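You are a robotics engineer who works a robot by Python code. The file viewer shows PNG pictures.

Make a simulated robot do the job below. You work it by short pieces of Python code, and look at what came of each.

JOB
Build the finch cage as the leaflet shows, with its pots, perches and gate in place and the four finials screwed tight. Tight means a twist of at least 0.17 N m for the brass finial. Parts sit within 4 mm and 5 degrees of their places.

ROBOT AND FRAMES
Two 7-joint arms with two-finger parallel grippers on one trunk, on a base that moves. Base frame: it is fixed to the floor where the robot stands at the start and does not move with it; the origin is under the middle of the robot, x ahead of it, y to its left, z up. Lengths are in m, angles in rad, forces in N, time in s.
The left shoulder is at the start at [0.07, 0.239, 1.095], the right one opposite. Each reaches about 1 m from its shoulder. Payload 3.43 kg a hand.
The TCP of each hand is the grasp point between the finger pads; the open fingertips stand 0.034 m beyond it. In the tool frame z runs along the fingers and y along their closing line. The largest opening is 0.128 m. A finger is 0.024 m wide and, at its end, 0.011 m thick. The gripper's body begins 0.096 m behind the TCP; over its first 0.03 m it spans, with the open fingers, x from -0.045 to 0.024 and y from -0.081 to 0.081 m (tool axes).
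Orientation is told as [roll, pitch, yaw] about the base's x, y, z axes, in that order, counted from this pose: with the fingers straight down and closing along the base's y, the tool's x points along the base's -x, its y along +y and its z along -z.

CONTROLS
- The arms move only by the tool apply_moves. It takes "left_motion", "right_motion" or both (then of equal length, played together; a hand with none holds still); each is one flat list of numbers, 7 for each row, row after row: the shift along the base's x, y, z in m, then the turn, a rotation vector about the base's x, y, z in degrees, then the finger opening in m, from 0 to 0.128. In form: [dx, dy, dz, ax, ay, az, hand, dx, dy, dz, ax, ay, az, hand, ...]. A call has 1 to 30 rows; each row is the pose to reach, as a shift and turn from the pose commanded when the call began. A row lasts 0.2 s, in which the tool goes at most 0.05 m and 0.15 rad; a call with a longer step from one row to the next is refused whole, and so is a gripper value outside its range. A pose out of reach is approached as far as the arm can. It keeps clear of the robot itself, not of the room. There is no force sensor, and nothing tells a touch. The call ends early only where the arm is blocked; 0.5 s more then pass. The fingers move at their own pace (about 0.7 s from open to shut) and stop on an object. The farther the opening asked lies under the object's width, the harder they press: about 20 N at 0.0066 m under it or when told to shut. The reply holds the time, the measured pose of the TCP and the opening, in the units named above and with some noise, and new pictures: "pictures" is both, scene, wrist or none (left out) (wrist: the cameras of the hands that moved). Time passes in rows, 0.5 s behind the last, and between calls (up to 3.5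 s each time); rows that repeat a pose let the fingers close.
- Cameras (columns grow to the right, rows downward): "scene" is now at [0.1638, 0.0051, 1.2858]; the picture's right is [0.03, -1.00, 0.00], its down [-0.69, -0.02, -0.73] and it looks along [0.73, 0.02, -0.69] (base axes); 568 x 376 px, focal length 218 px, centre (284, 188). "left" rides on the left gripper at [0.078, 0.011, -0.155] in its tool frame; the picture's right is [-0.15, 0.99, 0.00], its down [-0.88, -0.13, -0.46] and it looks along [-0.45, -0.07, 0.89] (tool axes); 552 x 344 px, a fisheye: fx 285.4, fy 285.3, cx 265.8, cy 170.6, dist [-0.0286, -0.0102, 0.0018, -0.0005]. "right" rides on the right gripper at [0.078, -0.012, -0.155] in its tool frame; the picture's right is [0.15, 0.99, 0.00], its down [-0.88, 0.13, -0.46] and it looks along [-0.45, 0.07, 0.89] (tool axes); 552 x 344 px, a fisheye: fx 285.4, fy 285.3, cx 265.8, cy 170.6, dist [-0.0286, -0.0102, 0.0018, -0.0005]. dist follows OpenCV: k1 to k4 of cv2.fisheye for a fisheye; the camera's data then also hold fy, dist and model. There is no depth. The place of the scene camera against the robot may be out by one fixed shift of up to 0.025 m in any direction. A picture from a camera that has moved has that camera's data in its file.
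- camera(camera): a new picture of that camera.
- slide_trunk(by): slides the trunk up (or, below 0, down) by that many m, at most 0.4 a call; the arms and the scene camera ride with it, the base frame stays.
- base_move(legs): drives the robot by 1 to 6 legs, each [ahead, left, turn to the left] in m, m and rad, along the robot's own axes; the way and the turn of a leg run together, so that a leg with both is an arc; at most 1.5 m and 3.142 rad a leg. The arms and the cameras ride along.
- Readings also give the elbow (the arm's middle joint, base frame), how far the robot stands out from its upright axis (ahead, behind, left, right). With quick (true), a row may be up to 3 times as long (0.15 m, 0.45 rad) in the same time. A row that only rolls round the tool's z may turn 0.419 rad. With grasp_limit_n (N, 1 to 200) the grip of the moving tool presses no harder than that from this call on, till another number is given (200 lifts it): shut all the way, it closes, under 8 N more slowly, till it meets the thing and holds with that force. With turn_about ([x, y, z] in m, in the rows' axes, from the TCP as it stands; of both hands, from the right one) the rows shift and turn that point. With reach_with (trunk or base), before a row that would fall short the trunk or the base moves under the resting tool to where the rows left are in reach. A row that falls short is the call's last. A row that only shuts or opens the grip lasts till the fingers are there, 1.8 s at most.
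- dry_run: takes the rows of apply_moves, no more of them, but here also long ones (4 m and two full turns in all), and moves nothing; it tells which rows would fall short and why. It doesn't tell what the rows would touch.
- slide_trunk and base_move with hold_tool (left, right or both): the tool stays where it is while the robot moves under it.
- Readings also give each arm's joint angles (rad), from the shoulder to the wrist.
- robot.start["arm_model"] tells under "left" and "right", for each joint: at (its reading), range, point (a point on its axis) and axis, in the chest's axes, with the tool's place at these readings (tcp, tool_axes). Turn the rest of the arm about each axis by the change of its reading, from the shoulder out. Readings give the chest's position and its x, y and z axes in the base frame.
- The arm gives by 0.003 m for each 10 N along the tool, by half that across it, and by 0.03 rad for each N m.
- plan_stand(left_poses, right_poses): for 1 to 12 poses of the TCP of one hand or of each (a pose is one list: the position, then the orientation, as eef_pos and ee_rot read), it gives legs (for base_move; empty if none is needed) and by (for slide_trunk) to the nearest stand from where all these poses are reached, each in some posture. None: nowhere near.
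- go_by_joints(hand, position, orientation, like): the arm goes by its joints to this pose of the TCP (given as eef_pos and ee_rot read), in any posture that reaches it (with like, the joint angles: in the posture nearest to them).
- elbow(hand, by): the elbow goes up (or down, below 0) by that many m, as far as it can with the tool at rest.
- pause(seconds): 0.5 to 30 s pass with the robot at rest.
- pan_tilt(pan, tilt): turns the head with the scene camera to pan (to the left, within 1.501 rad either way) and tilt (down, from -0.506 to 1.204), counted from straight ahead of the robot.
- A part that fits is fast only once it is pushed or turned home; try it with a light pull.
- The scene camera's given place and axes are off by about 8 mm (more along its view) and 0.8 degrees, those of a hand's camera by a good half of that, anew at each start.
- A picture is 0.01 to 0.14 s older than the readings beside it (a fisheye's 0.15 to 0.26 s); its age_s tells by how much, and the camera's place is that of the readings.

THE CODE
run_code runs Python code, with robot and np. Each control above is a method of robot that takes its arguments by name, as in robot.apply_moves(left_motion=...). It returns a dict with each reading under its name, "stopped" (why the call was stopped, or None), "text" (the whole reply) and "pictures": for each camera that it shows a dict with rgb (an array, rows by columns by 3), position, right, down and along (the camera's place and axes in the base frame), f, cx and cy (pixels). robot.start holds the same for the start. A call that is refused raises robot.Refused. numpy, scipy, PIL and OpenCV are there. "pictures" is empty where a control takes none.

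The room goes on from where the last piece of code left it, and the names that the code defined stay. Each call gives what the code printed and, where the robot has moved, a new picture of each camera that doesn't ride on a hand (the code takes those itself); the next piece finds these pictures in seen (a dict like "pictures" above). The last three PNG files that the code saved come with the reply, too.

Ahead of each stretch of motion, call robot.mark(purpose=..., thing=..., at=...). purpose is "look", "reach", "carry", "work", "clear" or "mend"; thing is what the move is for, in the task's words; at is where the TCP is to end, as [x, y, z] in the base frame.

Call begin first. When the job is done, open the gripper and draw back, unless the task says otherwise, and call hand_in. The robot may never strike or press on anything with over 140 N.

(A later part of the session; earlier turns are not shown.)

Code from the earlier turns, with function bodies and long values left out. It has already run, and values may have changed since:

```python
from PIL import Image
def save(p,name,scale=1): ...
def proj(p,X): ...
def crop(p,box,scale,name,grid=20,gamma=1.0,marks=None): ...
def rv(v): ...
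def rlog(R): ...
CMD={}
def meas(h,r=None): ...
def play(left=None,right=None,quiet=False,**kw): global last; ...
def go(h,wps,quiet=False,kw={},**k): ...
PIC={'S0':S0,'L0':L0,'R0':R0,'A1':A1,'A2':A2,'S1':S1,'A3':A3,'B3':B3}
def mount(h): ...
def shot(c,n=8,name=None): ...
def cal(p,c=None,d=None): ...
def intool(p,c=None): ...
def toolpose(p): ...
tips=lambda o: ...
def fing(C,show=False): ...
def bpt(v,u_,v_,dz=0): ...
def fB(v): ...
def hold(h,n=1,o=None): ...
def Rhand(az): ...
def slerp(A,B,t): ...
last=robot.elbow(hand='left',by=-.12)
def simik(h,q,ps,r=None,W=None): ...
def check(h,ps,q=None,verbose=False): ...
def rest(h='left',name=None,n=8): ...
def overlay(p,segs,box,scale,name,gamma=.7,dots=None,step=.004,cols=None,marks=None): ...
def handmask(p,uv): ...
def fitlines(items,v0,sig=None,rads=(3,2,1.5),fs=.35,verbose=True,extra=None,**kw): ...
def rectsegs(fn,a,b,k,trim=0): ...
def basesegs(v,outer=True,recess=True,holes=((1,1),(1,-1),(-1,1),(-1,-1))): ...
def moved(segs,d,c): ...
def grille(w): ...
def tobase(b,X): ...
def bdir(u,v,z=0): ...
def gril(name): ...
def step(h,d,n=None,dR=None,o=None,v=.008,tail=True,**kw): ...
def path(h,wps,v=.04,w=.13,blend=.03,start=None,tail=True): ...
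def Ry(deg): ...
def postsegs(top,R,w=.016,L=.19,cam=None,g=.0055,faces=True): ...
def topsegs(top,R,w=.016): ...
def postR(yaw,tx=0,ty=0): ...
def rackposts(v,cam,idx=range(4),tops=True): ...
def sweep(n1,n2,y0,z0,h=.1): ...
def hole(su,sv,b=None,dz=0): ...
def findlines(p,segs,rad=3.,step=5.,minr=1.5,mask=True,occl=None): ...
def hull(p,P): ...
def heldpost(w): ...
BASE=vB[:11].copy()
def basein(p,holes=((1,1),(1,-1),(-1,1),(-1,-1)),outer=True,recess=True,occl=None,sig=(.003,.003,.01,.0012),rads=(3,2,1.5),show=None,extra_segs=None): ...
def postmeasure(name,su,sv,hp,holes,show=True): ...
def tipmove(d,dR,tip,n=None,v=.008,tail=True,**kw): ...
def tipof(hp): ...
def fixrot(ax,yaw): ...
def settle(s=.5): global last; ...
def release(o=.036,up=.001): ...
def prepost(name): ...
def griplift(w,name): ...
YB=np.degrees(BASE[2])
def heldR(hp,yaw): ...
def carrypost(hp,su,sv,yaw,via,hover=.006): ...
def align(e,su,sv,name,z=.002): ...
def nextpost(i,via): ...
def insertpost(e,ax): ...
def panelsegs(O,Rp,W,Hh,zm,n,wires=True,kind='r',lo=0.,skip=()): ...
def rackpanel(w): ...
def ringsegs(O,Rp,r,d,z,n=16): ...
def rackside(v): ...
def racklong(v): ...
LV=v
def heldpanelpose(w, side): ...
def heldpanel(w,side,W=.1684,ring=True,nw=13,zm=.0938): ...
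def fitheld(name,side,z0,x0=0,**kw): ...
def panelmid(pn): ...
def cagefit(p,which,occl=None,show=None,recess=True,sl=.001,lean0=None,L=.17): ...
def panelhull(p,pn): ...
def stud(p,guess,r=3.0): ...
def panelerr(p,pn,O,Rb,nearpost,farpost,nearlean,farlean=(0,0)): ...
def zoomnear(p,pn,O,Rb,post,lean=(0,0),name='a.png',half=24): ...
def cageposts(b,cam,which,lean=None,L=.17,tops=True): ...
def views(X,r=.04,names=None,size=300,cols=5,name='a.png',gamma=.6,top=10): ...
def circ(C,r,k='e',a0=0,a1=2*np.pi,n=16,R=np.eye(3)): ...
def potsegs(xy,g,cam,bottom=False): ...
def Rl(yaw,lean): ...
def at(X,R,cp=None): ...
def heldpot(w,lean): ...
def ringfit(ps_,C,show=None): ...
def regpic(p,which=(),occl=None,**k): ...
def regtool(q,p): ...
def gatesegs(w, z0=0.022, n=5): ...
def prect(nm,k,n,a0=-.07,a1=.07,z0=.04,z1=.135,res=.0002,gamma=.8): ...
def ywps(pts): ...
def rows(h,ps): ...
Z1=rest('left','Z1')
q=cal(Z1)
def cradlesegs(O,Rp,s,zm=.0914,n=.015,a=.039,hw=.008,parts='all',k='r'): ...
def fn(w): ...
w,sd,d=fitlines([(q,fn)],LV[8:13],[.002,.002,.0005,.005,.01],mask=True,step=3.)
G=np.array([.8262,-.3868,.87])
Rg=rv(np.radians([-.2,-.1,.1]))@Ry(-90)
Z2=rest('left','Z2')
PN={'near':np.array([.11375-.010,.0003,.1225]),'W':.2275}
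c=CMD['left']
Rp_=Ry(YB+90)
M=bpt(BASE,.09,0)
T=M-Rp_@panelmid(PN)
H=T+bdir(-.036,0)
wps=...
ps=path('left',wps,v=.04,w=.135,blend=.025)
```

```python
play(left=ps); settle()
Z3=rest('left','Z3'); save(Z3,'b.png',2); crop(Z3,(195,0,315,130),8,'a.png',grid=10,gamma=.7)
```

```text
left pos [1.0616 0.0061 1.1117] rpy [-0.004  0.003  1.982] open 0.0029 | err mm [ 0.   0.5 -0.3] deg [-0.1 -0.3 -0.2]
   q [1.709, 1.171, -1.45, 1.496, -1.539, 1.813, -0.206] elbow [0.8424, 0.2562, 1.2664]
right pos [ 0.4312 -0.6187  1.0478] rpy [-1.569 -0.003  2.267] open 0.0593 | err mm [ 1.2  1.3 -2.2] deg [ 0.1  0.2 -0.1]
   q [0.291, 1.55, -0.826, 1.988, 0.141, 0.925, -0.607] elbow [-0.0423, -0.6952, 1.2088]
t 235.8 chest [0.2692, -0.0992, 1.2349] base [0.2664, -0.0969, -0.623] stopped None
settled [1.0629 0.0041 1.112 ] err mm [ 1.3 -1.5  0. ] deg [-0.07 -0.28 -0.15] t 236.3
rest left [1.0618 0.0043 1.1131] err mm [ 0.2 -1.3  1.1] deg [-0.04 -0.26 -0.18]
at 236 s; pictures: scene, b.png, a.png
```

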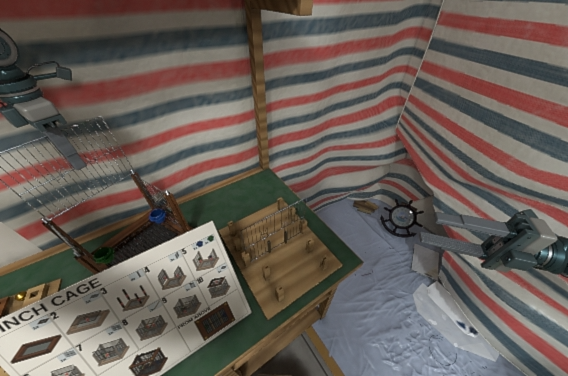

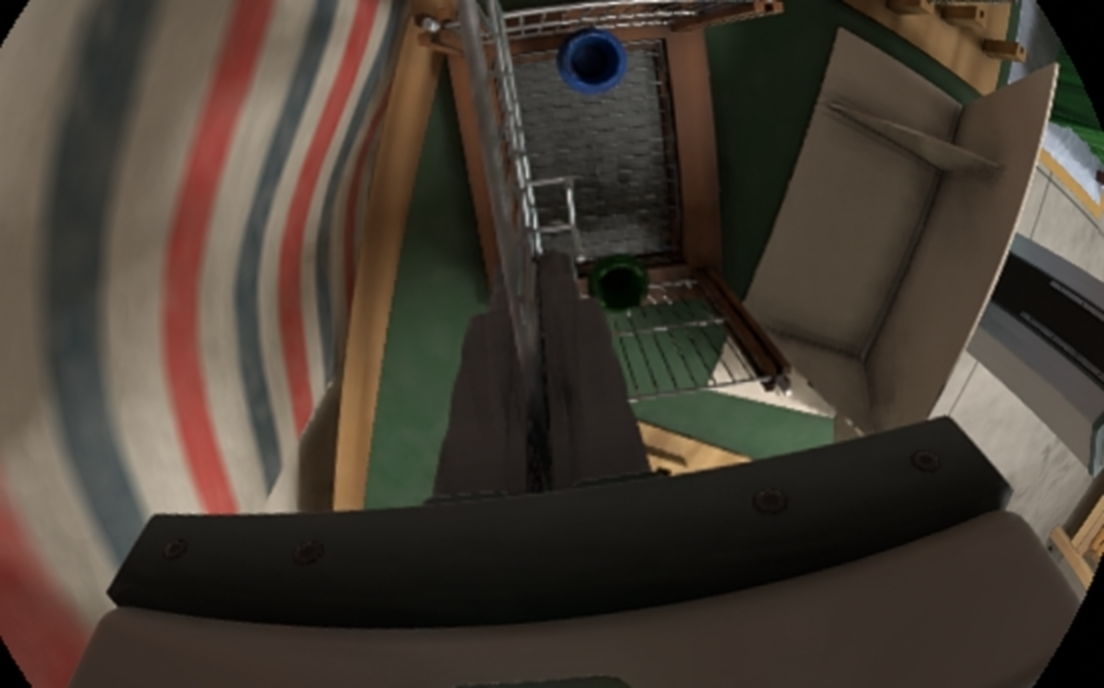

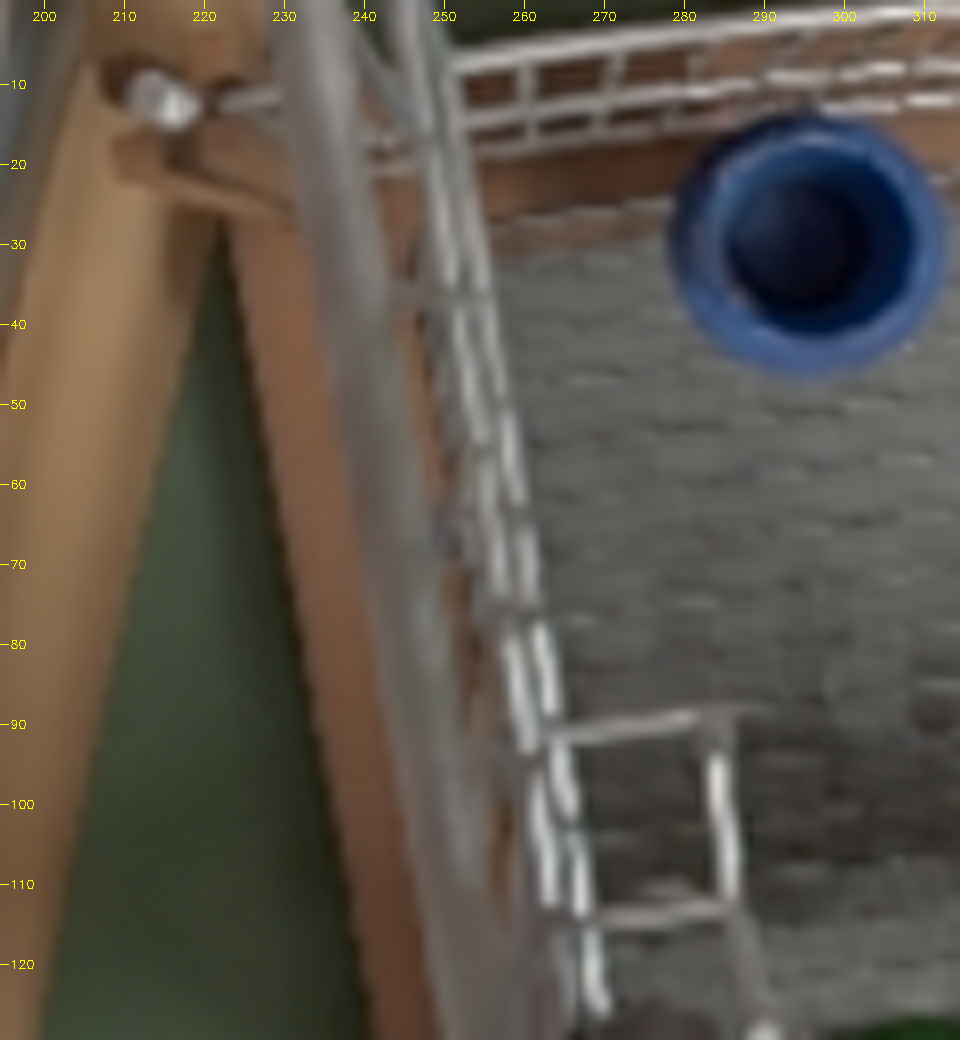

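```python
def longsegs(O,Rp,g,door=False,lo=.07,wires=True,rails=True):
    W,Hh,zm,s,a,hw,n=g[:7]; f=lambda aa,nn,z:O+Rp@[aa,nn,z]; S=[]
    if rails: S+=[(f(-W/2+.002,0,Hh),f(W/2-.002,0,Hh),'r'),(f(-W/2+.004,0,zm),f(W/2-.004,0,zm),'r'),(f(-W/2+.015,0,0),f(W/2-.015,0,0),'r'),(f(-W/2,0,lo),f(-W/2,0,Hh-.003),'r'),(f(W/2,0,lo),f(W/2,0,Hh-.003),'r')]
    if wires: S+=[(f((k+.5)*s,0,zm+.02),f((k+.5)*s,0,Hh-.006),'r') for k in range(-8,8)]
    for sg in (-1,1):
        for h in (-hw,hw): S.append((f(sg*a+h,.004,zm),f(sg*a+h,n-.002,zm),'rb'))
        S.append((f(sg*a-hw+.003,n,zm),f(sg*a+hw-.003,n,zm),'rb'))
    return S
NM=['Z2','Z1','W2','X2','W1','X1','A5']
def mk(i):
    def fn(w):
        O,Rp=rackpanel(w[7:12]); return longsegs(O+w[12+3*i:15+3*i],Rp,w[:7])
    return fn
items=[(cal(PIC[n]),mk(i)) for i,n in enumerate(NM)]
v0=np.r_[.2275,.1868,.0925,.01295,.039,.008,.0155,LV[3:8],np.zeros(3*len(NM))]
LG,sd,d=fitlines(items,v0,np.r_[.001,.001,.001,.0002,.001,.001,.001,.002,.002,.001,.005,.01,[.001]*(3*len(NM))],rads=(2,1.5,1.2),step=4.)
print(np.round(LG*1000,2)[:12],np.round(sd*1000,2)[:12]); print(np.round(LG[12:].reshape(-1,3)*1000,1))
overlay(items[0][0],items[0][1](LG),(30,0,240,260),5,'a.png',step=.003)
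```

```text
n [299, 162, 313, 289, 170, 271, 261] med [0.14, 0.13, 0.24, 0.12, 0.15, 0.13, 0.18]
[ 227.31  186.34   91.     13.02   39.45    8.17   15.14  755.09 -396.69  749.43    2.1   -12.04] [0.41 0.34 0.21 0.02 0.13 0.12 0.11 0.38 0.37 0.61 0.32 0.34]
[[-0.1 -0.2  0.6]
 [ 1.  -0.   2.4]
 [ 0.7  0.2 -0.9]
 [-0.2  1.3  0.3]
 [ 0.3  0.2 -1.8]
 [-0.9  0.2 -0.4]
 [-0.9 -1.5 -0.1]]
at 236 s; pictures: a.png
```

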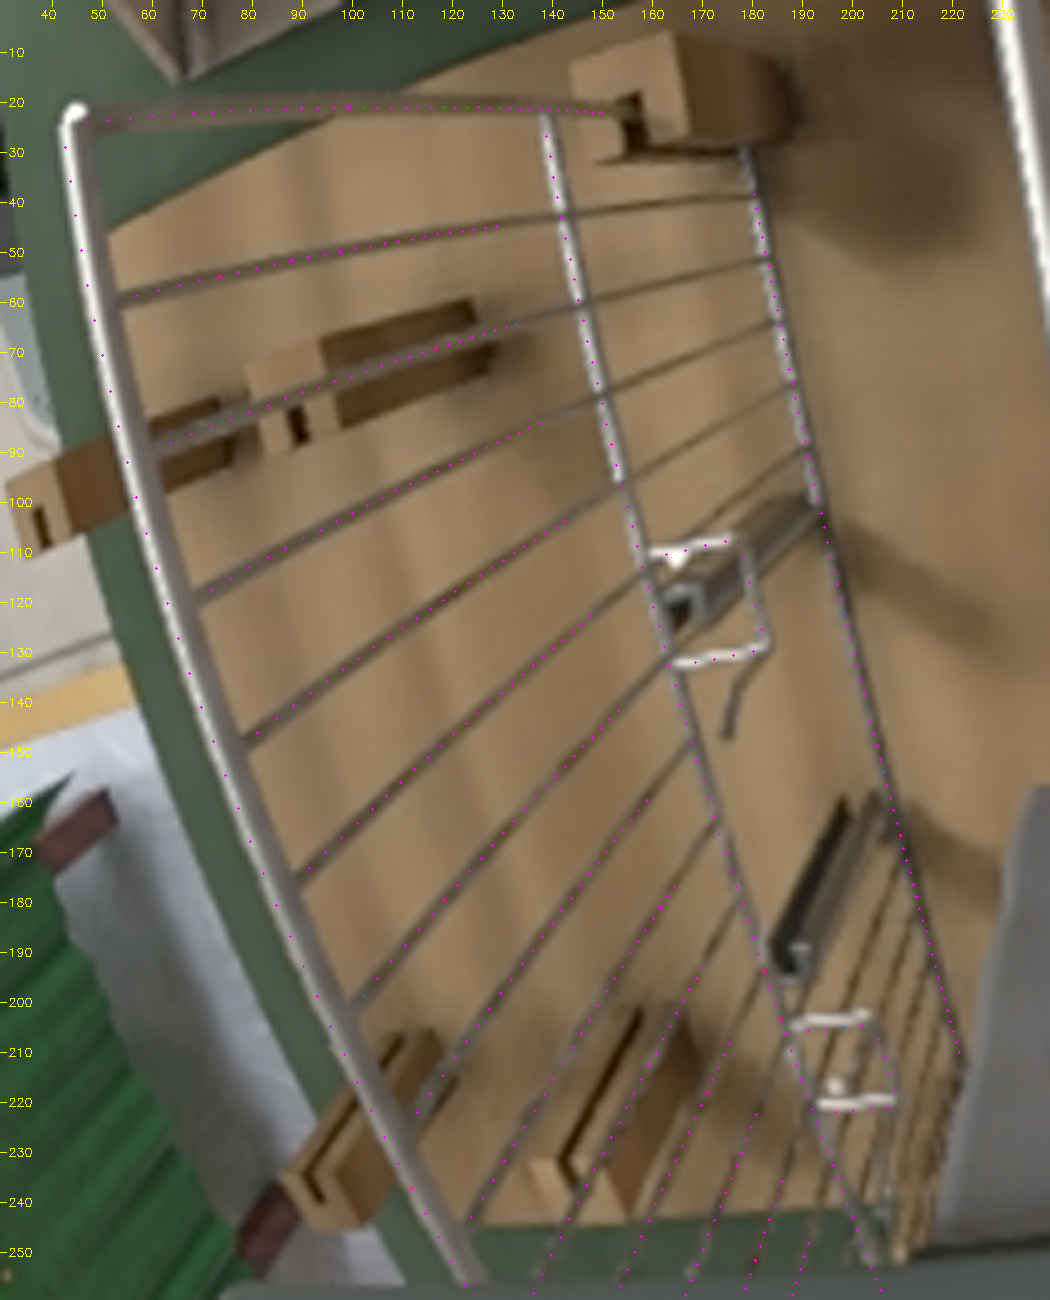

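```python
def heldlong(w,side):
    O,Rp=heldpanelpose(w,side); s=np.sign(Rp[0,0]); W,Hh,zm,sp,a,hw,n=LG[:7]; r=.0015
    f=lambda aa,z,nn=0:O+Rp@[s*aa,0,z]+[0,nn,0]
    S=[(f(.092,Hh,-r),f(.045,Hh,-r),'e'),(f(.092,Hh,r),f(.06,Hh,r),'e'),(f(.1,zm,.0003),f(.05,zm,.0003),'rb'),(f(.105,0,.0003),f(.01,0,.0003),'rb')]
    for k in (5,6,7): S.append((f((k+.5)*sp,Hh-(.03 if k==6 else .04)),f((k+.5)*sp,zm+.025),'r'))
    g=lambda aa,nn:O+Rp@[s*aa,nn,zm]
    for h in (-hw,hw): S.append((g(a+h,.005),g(a+h,n-.003),'rb'))
    S.append((g(a-hw+.003,n),g(a+hw-.003,n),'rb'))
    return S
def fitlong(name,side,w0):
    q=intool(PIC[name]); fn=lambda w:heldlong(w,side)
    w,sd,d=fitlines([(q,fn)],w0,[.003,.0003,.0007,.002,.01,.002],rads=(3,2,1.3),mask=False,step=3.)
    O,Rp=heldpanelpose(w,side); near=O+Rp[:,0]*np.sign(Rp[0,0])*LG[0]/2
    print(name,'panel in hand mm/mrad',np.round(w*1000,2),'sd',np.round(sd*1000,2),'near',np.round(near*1000,2))
    return w,near,overlay(q,fn(w)+[(near,near-[0,0,.03])],(220,0,300,130),8,None,gamma=.7,dots=d[0])
wa,na,ia=fitlong('Z2',1,[-.010,.00035,.1225,.001,0,0]); wb,nb,ib=fitlong('Z3',1,[-.010,.00035,.1225,.001,0,0])
Image.fromarray(np.hstack([ia,ib])).save('a.png')
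PN={'near':(na+nb)/2,'W':LG[0]}
O,Rb,ln=cagefit(Z3,[(1,-1),(-1,-1),(-1,1)],occl=[panelhull(Z3,PN)],show=((190,0,420,215),5,'b.png'))
en,ef,yaw,up=panelerr(Z3,PN,O,Rb,(1,-1),(1,1),ln[0])
```

```text
n [125] med [0.32]
Z2 panel in hand mm/mrad [-12.26  -0.56 123.56   6.67 -16.12  -1.81] sd [0.82 0.12 0.6  0.61 7.94 1.24] near [101.38  -0.77 125.39]
n [137] med [0.15]
Z3 panel in hand mm/mrad [-10.93   0.43 122.52   0.05  -0.4   -0.62] sd [0.61 0.09 0.49 0.46 5.3  1.03] near [102.73   0.36 122.57]
n [196] med [0.23]
base d [ 0.48 -0.26 -0.05  1.83] tilt [-0.7 -0.6] leans mm {(1, -1): array([-0.92,  1.39]), (-1, -1): array([-0.19,  1.35]), (-1, 1): array([ 0.32, -0.8 ])} sd [0.37 0.47 0.45 0.45 0.42 0.5 ]
near corner err mm [-35.09  -0.63  24.09] far [-35.44   0.76  23.74] yaw deg 0.09 lean deg [-0.2   0.09]
at 236 s; pictures: a.png, b.png
```

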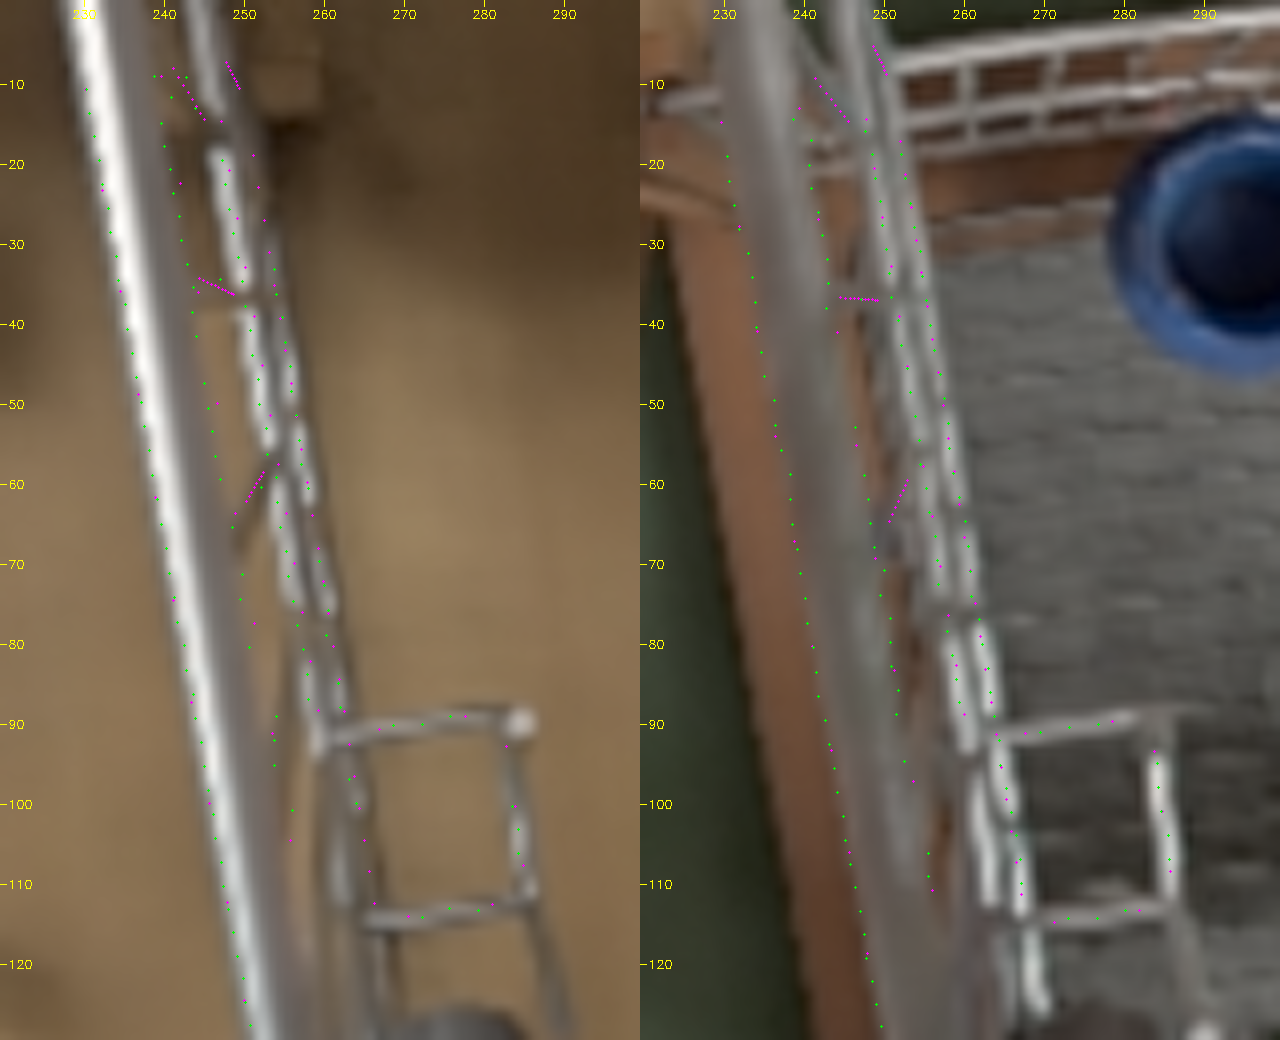

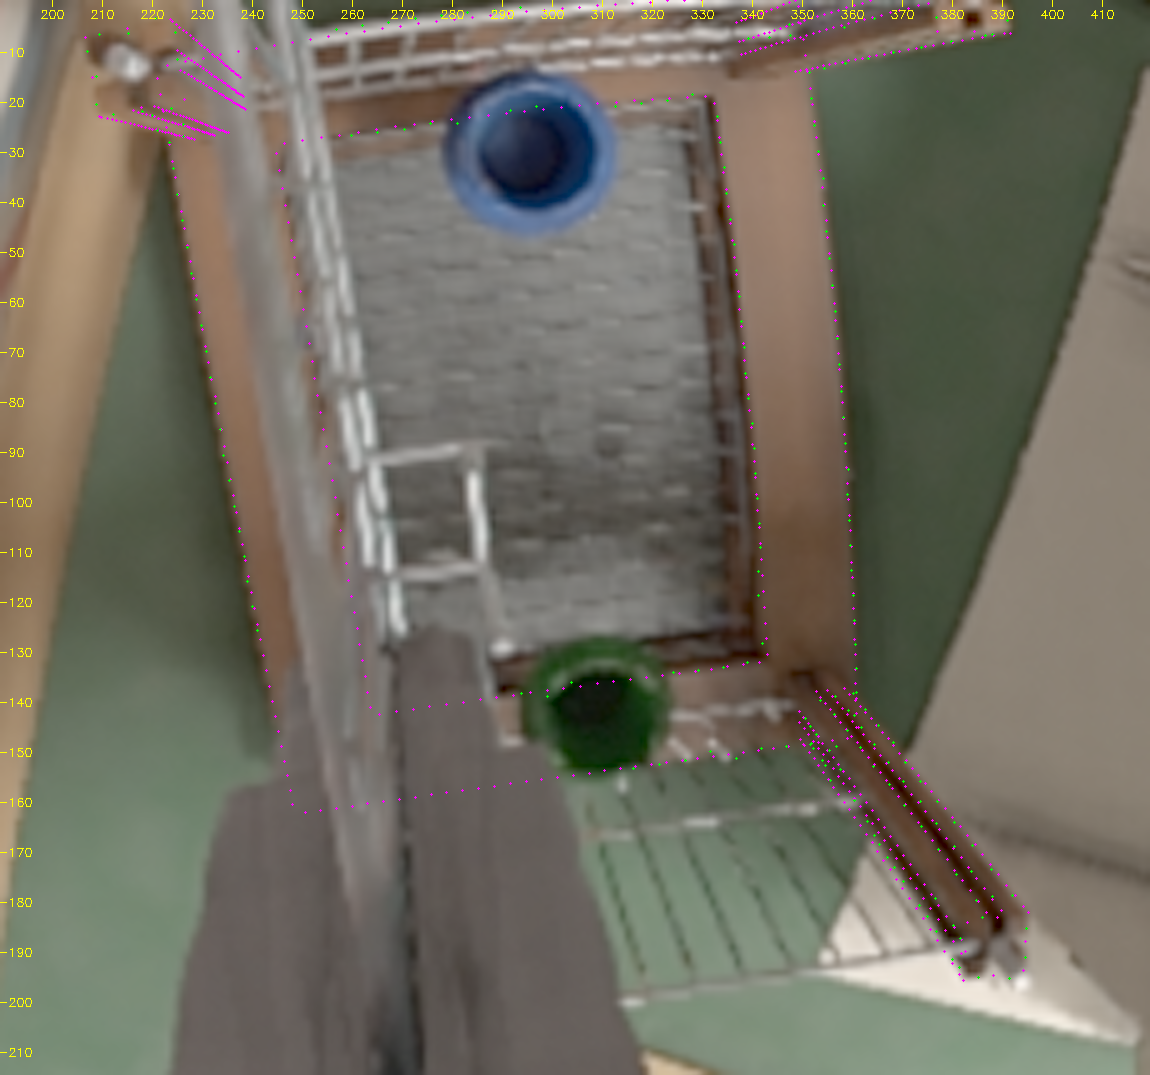

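```python
PN={'near':nb,'W':LG[0]}; mid=panelmid(PN)
LN=np.array([-.0005,.0010]); LF=np.array([-.0003,.0001])
en,ef,yaw,up=panelerr(Z3,PN,O,Rb,(1,-1),(1,1),LN,LF)
dR=bdir(up[1],-up[0],-yaw)
e=(en+ef)/2
c=CMD['left']; Tm=c[0]+c[1]@mid; R1=rv(dR)@c[1]
d1=bdir(-e[0],-e[1],0)
ps=path('left',[(Tm+d1+[0,0,-.004]-R1@mid,R1),(Tm+d1+[0,0,-e[2]+.004]-R1@mid,R1)],v=.014,blend=.004)
play(left=ps,quiet=True); settle()
def zoomnear(p,pn,O,Rb,post,lean=(0,0),name='a.png',half=24):
    P,R=toolpose(p); q=cal(p); top=O+Rb@np.r_[np.array(post)*[.09,.12]+lean,.19]; u,v=proj(q,top).astype(int)
    bx=(u-half,max(v-half,0),u+half,max(v-half,0)+2*half)
    S=rectsegs(lambda a,b:top+Rb@[a,b,0],.018,.018,'e')+[(P+R@pn['near'],P+R@(pn['near']-[.03,0,0]))]
    Image.fromarray(np.hstack([overlay(q,[],bx,15,None,gamma=.6),overlay(q,S,bx,15,None,gamma=.6,step=.001,cols=[(255,0,255)]*4+[(0,255,255)],marks=[proj(q,top+[0,0,.0155])])])).save(name)
Z4=rest('left','Z4')
O,Rb,l4=cagefit(Z4,[(1,-1),(-1,-1),(-1,1)],occl=[panelhull(Z4,PN)],lean0=[LN,[-.0002,.001],[.0002,.0002]],sl=.0006)
en,ef,yaw,up=panelerr(Z4,PN,O,Rb,(1,-1),(1,1),l4[0],LF)
zoomnear(Z4,PN,O,Rb,(1,-1),l4[0],'a.png'); save(Z4,'b.png',2)
```

```text
near corner err mm [-36.06  -0.91  25.5 ] far [-35.74  -0.01  25.15] yaw deg -0.08 lean deg [-0.2   0.09]
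settled [1.0952 0.021  1.0901] err mm [ 0.4  0.5 -0.6] deg [-0.07 -0.5  -0.24] t 238.7
rest left [1.0944 0.0205 1.0885] err mm [-0.4 -0.  -2.2] deg [-0.05 -0.48 -0.19]
n [183] med [0.26]
base d [ 0.95 -1.45 -0.01  0.61] tilt [-0.5 -0.1] leans mm {(1, -1): array([-0.75,  0.61]), (-1, -1): array([-0.15,  1.64]), (-1, 1): array([0.32, 0.15])} sd [0.39 0.47 0.45 0.36 0.4  0.4 ]
near corner err mm [0.73 2.25 2.16] far [0.68 2.76 1.67] yaw deg 0.01 lean deg [-0.22  0.12]
at 239 s; pictures: scene, a.png, b.png
```

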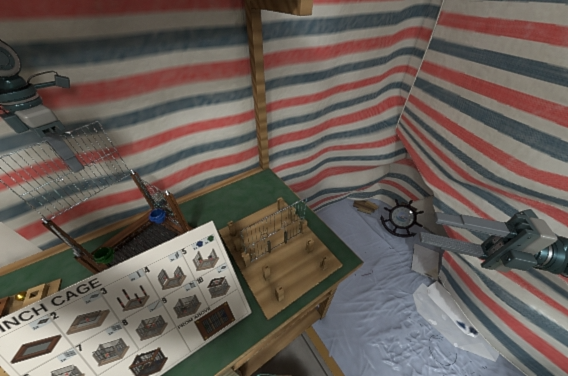

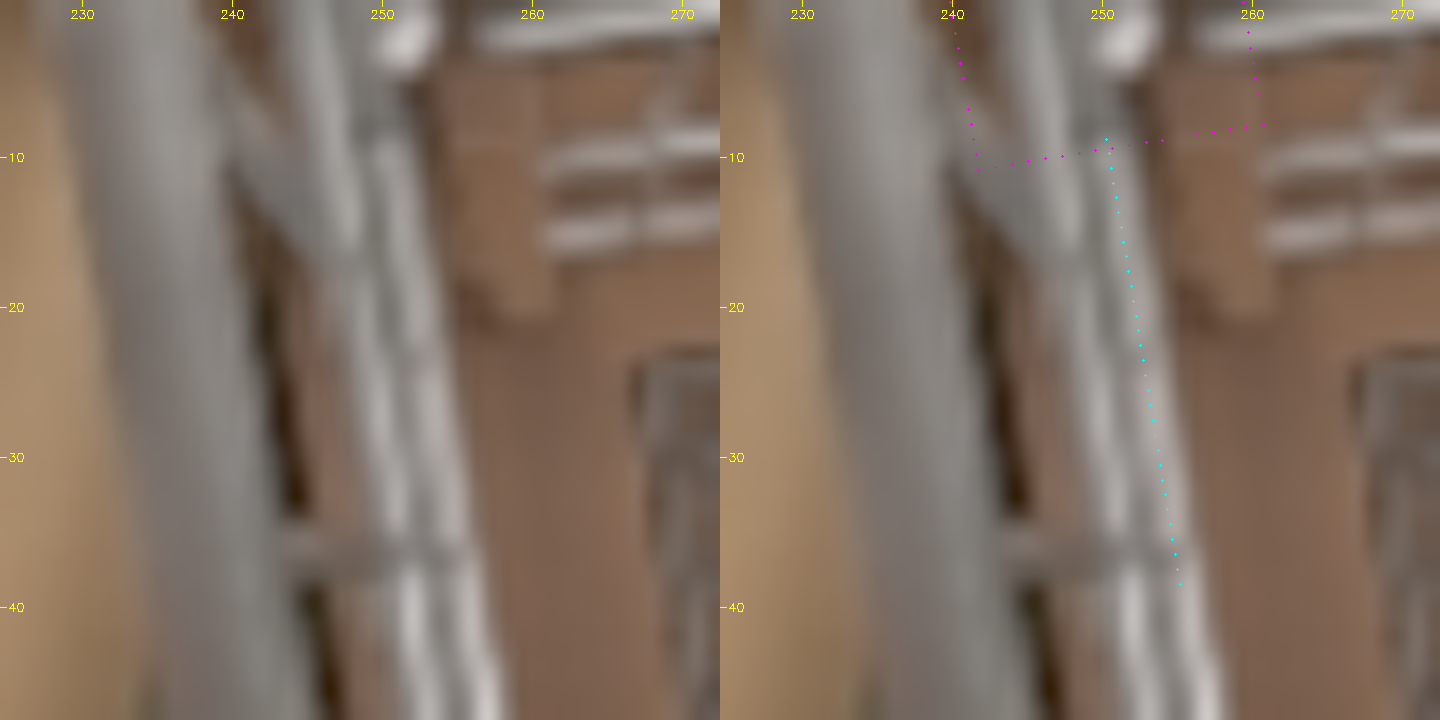

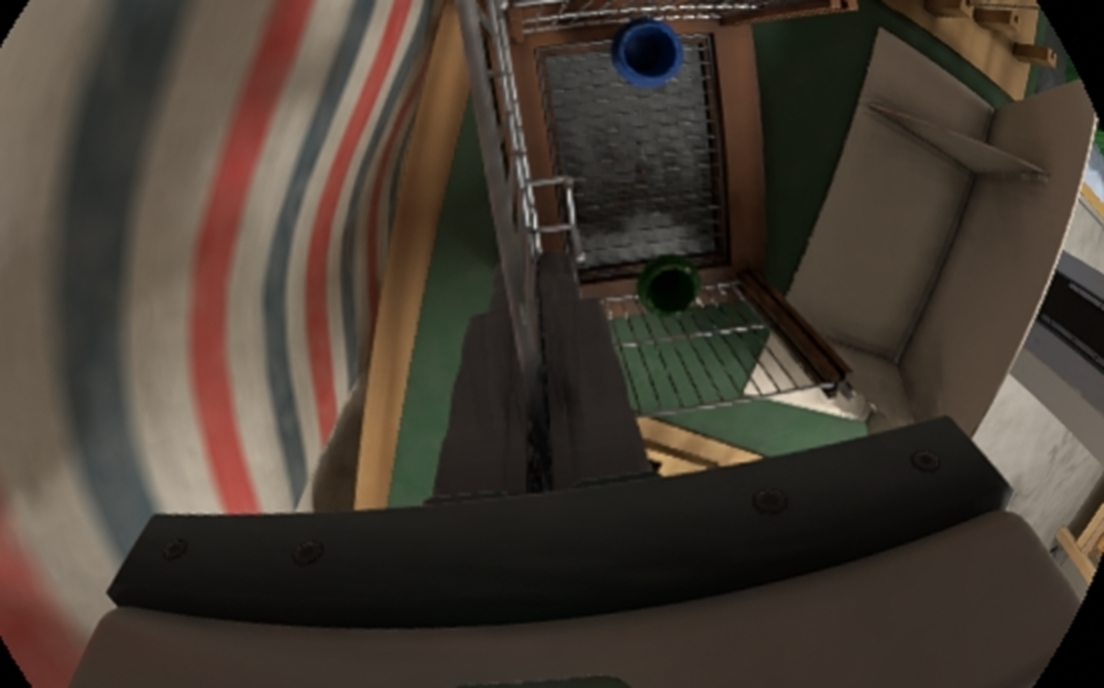

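```python
tipmove(bdir(-.0007,-.0018,.0003),bdir(up[1],-up[0],0)*.6,mid,n=1); settle()
Z5=rest('left','Z5')
O,Rb,l5=cagefit(Z5,[(1,-1),(-1,-1),(-1,1)],occl=[panelhull(Z5,PN)],lean0=[[-.0006,.0013],[-.0002,.0013],[.0002,.0002]],sl=.0005)
en,ef,yaw,up=panelerr(Z5,PN,O,Rb,(1,-1),(1,1),l5[0],LF)
zoomnear(Z5,PN,O,Rb,(1,-1),l5[0],'a.png')
```

```text
move -> [1.0962 0.0189 1.0909] err mm [ 1.   0.4 -0. ] deg [-0.08 -0.65 -0.29] open 0.0029 t 239.3
settled [1.0956 0.0187 1.0919] err mm [0.4 0.2 1. ] deg [-0.08 -0.65 -0.24] t 239.8
rest left [1.0945 0.0186 1.0922] err mm [-0.7  0.1  1.2] deg [-0.1  -0.56 -0.17]
n [187] med [0.26]
base d [-0.33 -1.17  0.1   2.57] tilt [-1.1  0.5] leans mm {(1, -1): array([-0.5,  1.3]), (-1, -1): array([-0.32,  1.32]), (-1, 1): array([0.31, 0.55])} sd [0.5  0.5  0.36 0.34 0.38 0.37]
near corner err mm [ 0.77 -1.07  3.88] far [1.32 0.13 3.46] yaw deg -0.14 lean deg [-0.19  0.11]
at 240 s; pictures: scene, a.png
```

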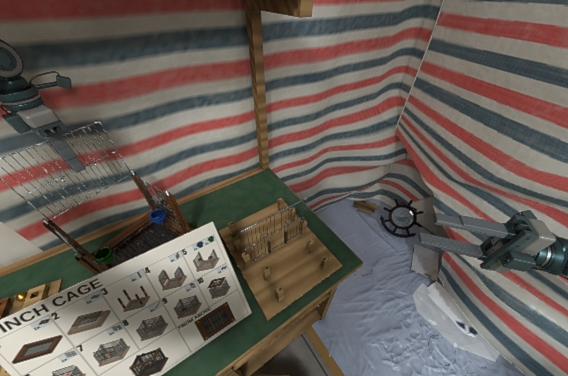

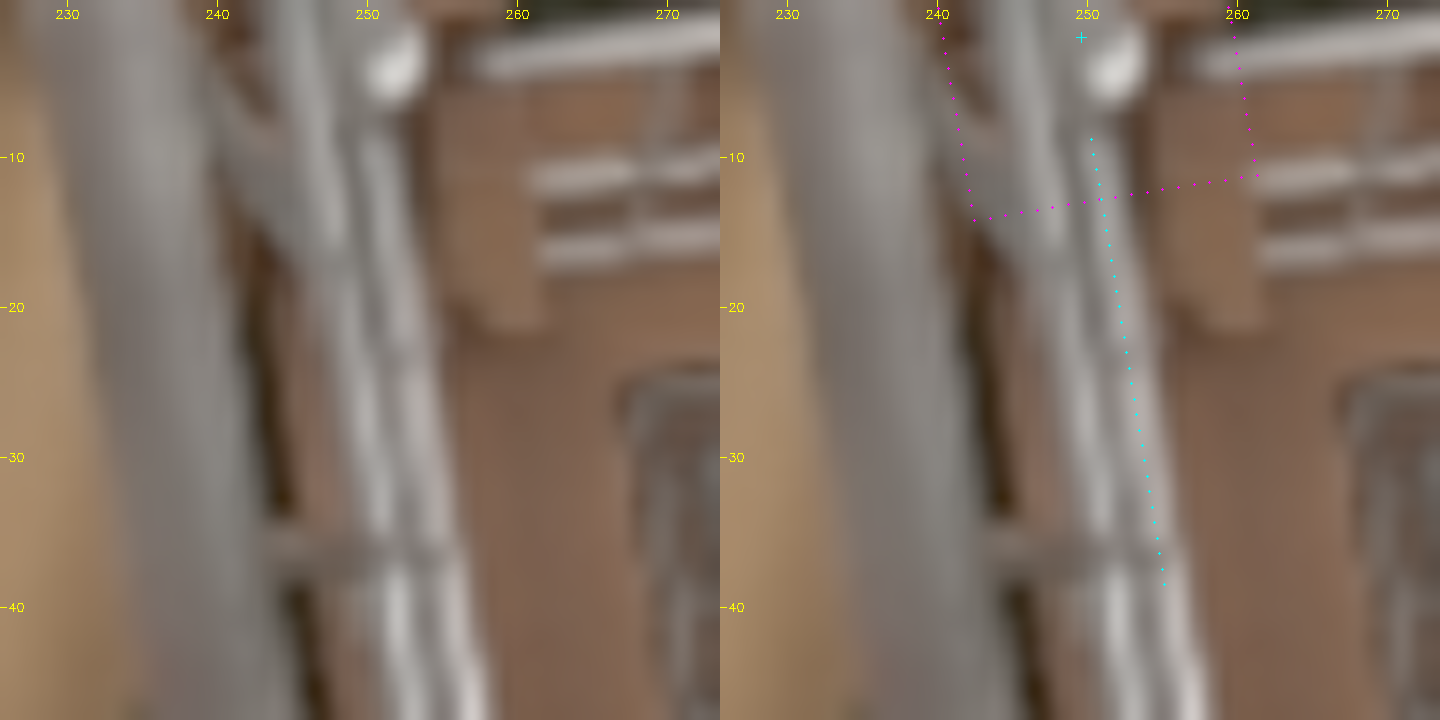

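```python
tipmove(bdir(-.0015,.0004,-.001),[0,0,np.radians(.12)],mid,n=1); settle()
Z6=rest('left','Z6')
O,Rb,l6=cagefit(Z6,[(1,-1),(-1,-1),(-1,1)],occl=[panelhull(Z6,PN)],lean0=[[-.0008,.0013],[-.0002,.0013],[.0002,.0003]],sl=.0005)
en,ef,yaw,up=panelerr(Z6,PN,O,Rb,(1,-1),(1,1),l6[0],LF)
zoomnear(Z6,PN,O,Rb,(1,-1),l6[0],'a.png')
```

```text
move -> [1.0944 0.0191 1.0905] err mm [0.7 0.8 0.6] deg [-0.23 -0.59  0.1 ] open 0.0029 t 240.3
settled [1.0944 0.0192 1.0903] err mm [0.7 0.9 0.4] deg [-0.12 -0.55  0.16] t 240.8
rest left [1.0945 0.0201 1.0896] err mm [ 0.8  1.8 -0.4] deg [-0.02 -0.56  0.12]
n [195] med [0.22]
base d [ 1.64  0.41 -0.05  1.02] tilt [-0.4  0.3] leans mm {(1, -1): array([-0.73,  1.3 ]), (-1, -1): array([-0.22,  1.4 ]), (-1, 1): array([0.33, 0.18])} sd [0.35 0.5  0.35 0.33 0.34 0.34]
near corner err mm [ 0.09 -0.04  2.73] far [-1.81  1.15  2.46] yaw deg 0.48 lean deg [-0.2   0.07]
at 241 s; pictures: scene, a.png
```

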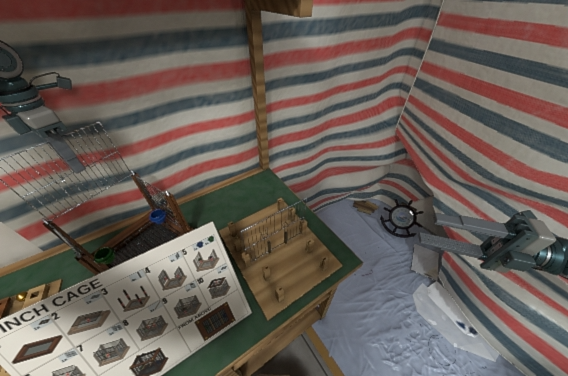

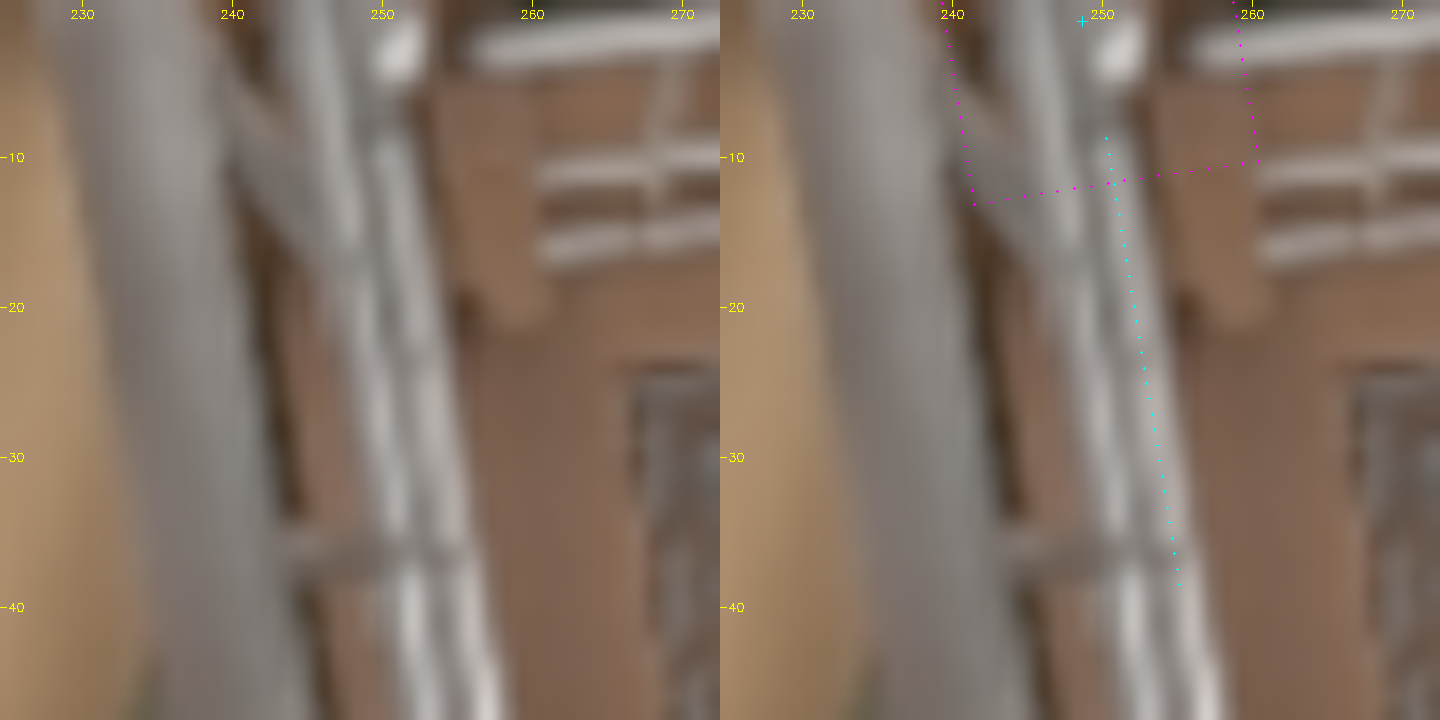

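```python
tipmove(bdir(-.0002,-.0003,0),[0,0,-np.radians(.33)],PN['near'],n=1); settle()
Z7=rest('left','Z7')
O,Rb,l7=cagefit(Z7,[(1,-1),(-1,-1),(-1,1)],occl=[panelhull(Z7,PN)],lean0=[[-.0008,.0013],[-.0002,.0013],[.0002,.0003]],sl=.0005)
en,ef,yaw,up=panelerr(Z7,PN,O,Rb,(1,-1),(1,1),l7[0],LF)
zoomnear(Z7,PN,O,Rb,(1,-1),l7[0],'a.png')
```

```text
move -> [1.0945 0.019  1.0909] err mm [0.4 0.8 1. ] deg [-0.05 -0.58  0.03] open 0.0029 t 241.3
settled [1.0948 0.0182 1.0896] err mm [ 0.7  0.  -0.3] deg [-0.05 -0.58  0.03] t 241.8
rest left [1.0938 0.0188 1.0903] err mm [-0.4  0.6  0.4] deg [-0.15 -0.46 -0.06]
n [192] med [0.29]
base d [ 0.89 -0.49 -0.07  0.89] tilt [-0.9  0.8] leans mm {(1, -1): array([-0.6 ,  1.05]), (-1, -1): array([-0.27,  1.42]), (-1, 1): array([0.62, 0.51])} sd [0.37 0.45 0.35 0.34 0.36 0.37]
near corner err mm [-1.16 -0.32  3.75] far [-0.97  0.64  3.24] yaw deg -0.05 lean deg [-0.09  0.13]
at 242 s; pictures: scene, a.png
```

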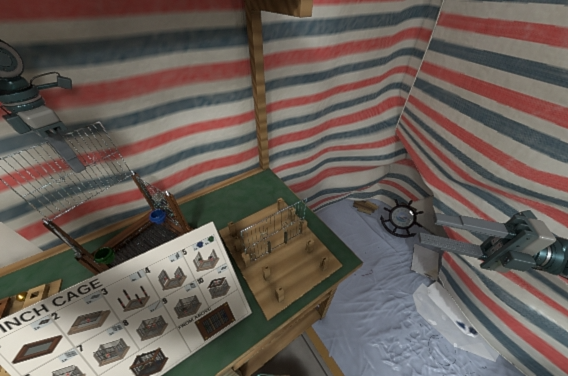

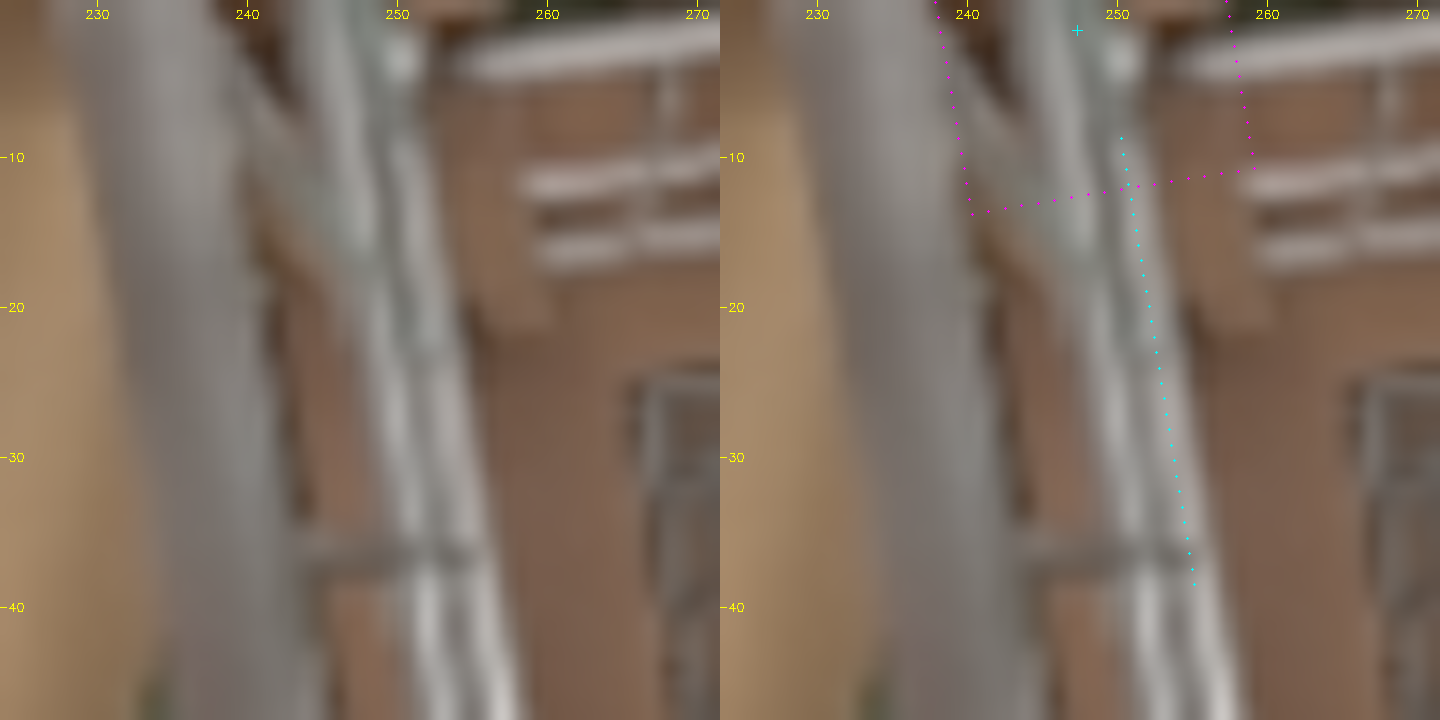

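```python
c=CMD['left']; d1=bdir(.001,-.0001,0)
ps=[[c[0]+d1*k+[0,0,z],c[1],0.] for k,z in ((1,-.001),(1,-.0035),(1,-.006),(1,-.0085),(1,-.0087))]
play(left=ps,quiet=True); settle()
Z8=rest('left','Z8')
O,Rb,l8=cagefit(Z8,[(1,-1),(-1,-1),(-1,1)],occl=[panelhull(Z8,PN)],lean0=[[-.0008,.0013],[-.0002,.0013],[.0002,.0003]],sl=.0005)
en,ef,yaw,up=panelerr(Z8,PN,O,Rb,(1,-1),(1,1),l8[0],LF)
zoomnear(Z8,PN,O,Rb,(1,-1),l8[0],'a.png'); _=fitlong('Z8',1,wb)
```

```text
settled [1.0955 0.0186 1.081 ] err mm [ 0.4  0.1 -0.2] deg [-0.06 -0.27 -0.03] t 243.8
rest left [1.0952 0.0185 1.0812] err mm [ 0.1  0.  -0. ] deg [-0.06 -0.24 -0.07]
n [198] med [0.24]
base d [ 0.47 -1.11 -0.15  1.26] tilt [-0.6  0.3] leans mm {(1, -1): array([-0.88,  1.3 ]), (-1, -1): array([-0.17,  1.56]), (-1, 1): array([0.42, 0.24])} sd [0.35 0.5  0.36 0.33 0.36 0.37]
near corner err mm [ 0.57 -0.49 -6.04] far [ 0.2   0.71 -5.88] yaw deg 0.09 lean deg [ 0.11 -0.04]
n [144] med [0.15]
Z8 panel in hand mm/mrad [-11.51   0.54 122.99  -0.62  -5.08  -1.43] sd [0.77 0.09 0.56 0.45 7.93 1.04] near [102.15   0.38 123.57]
at 244 s; pictures: scene, a.png
```

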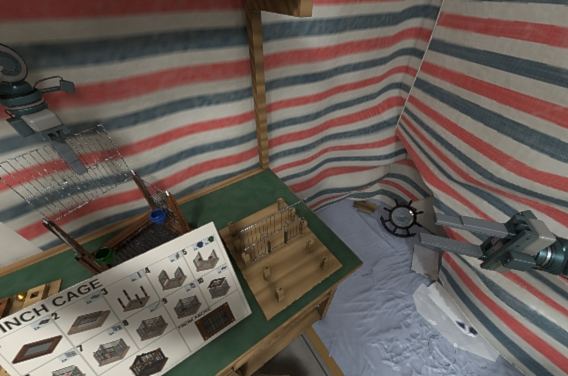

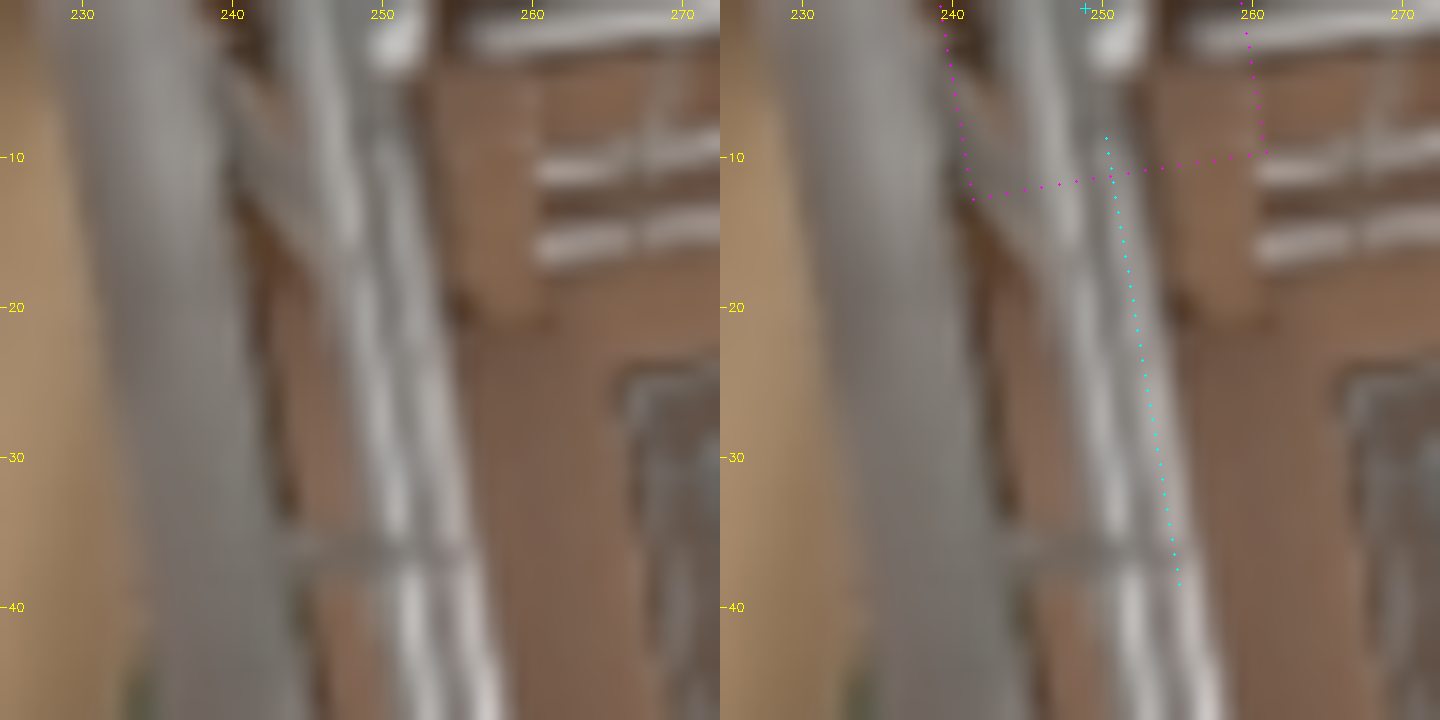

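```python
def slidehome(thing,dxy,zseat):
    c=CMD['left']; xy=c[0][:2]+dxy[:2]
    for z,v in ((1.02,.02),(zseat+.005,.028)):
        go('left',[(np.r_[xy,z],None,0.)],quiet=True,v=v)
        p,R=meas('left'); err=(p-CMD['left'][0])*1000; print(z,np.round(err,1),np.round(np.degrees(rlog(R@CMD['left'][1].T)),2))
        if err[2]>4: return False
    robot.mark(purpose='work',thing=thing,at=[float(xy[0]),float(xy[1]),zseat])
    step('left',[0,0,-.0095],n=2); return True
print(slidehome('back panel',bdir(-.0002,-.0003),.8978))
Z9=rest('left','Z9'); save(Z9,'a.png',2); _=fitlong('Z9',1,wb)
```

```text
1.02 [-0.1  1.2 -0.5] [-0.06 -0.27 -0.03]
0.9028 [-0.3  1.6  2.4] [-0.06 -0.27 -0.03]
step -> [1.0945 0.0199 0.8978] err mm [-0.5  1.8  4.5] deg [-0.06 -0.27 -0.03] open 0.0029 elbow [0.8458, 0.2466, 1.1991] t 247.9
True
rest left [1.0936 0.0187 0.8986] err mm [-1.5  0.6  5.3] deg [-0.04 -0.32  0.05]
n [145] med [0.21]
Z9 panel in hand mm/mrad [-10.47   0.55 122.35  -0.35   4.57  -2.02] sd [0.78 0.1  0.56 0.49 7.88 1.1 ] near [103.18   0.32 121.84]
at 248 s; pictures: scene, a.png
```

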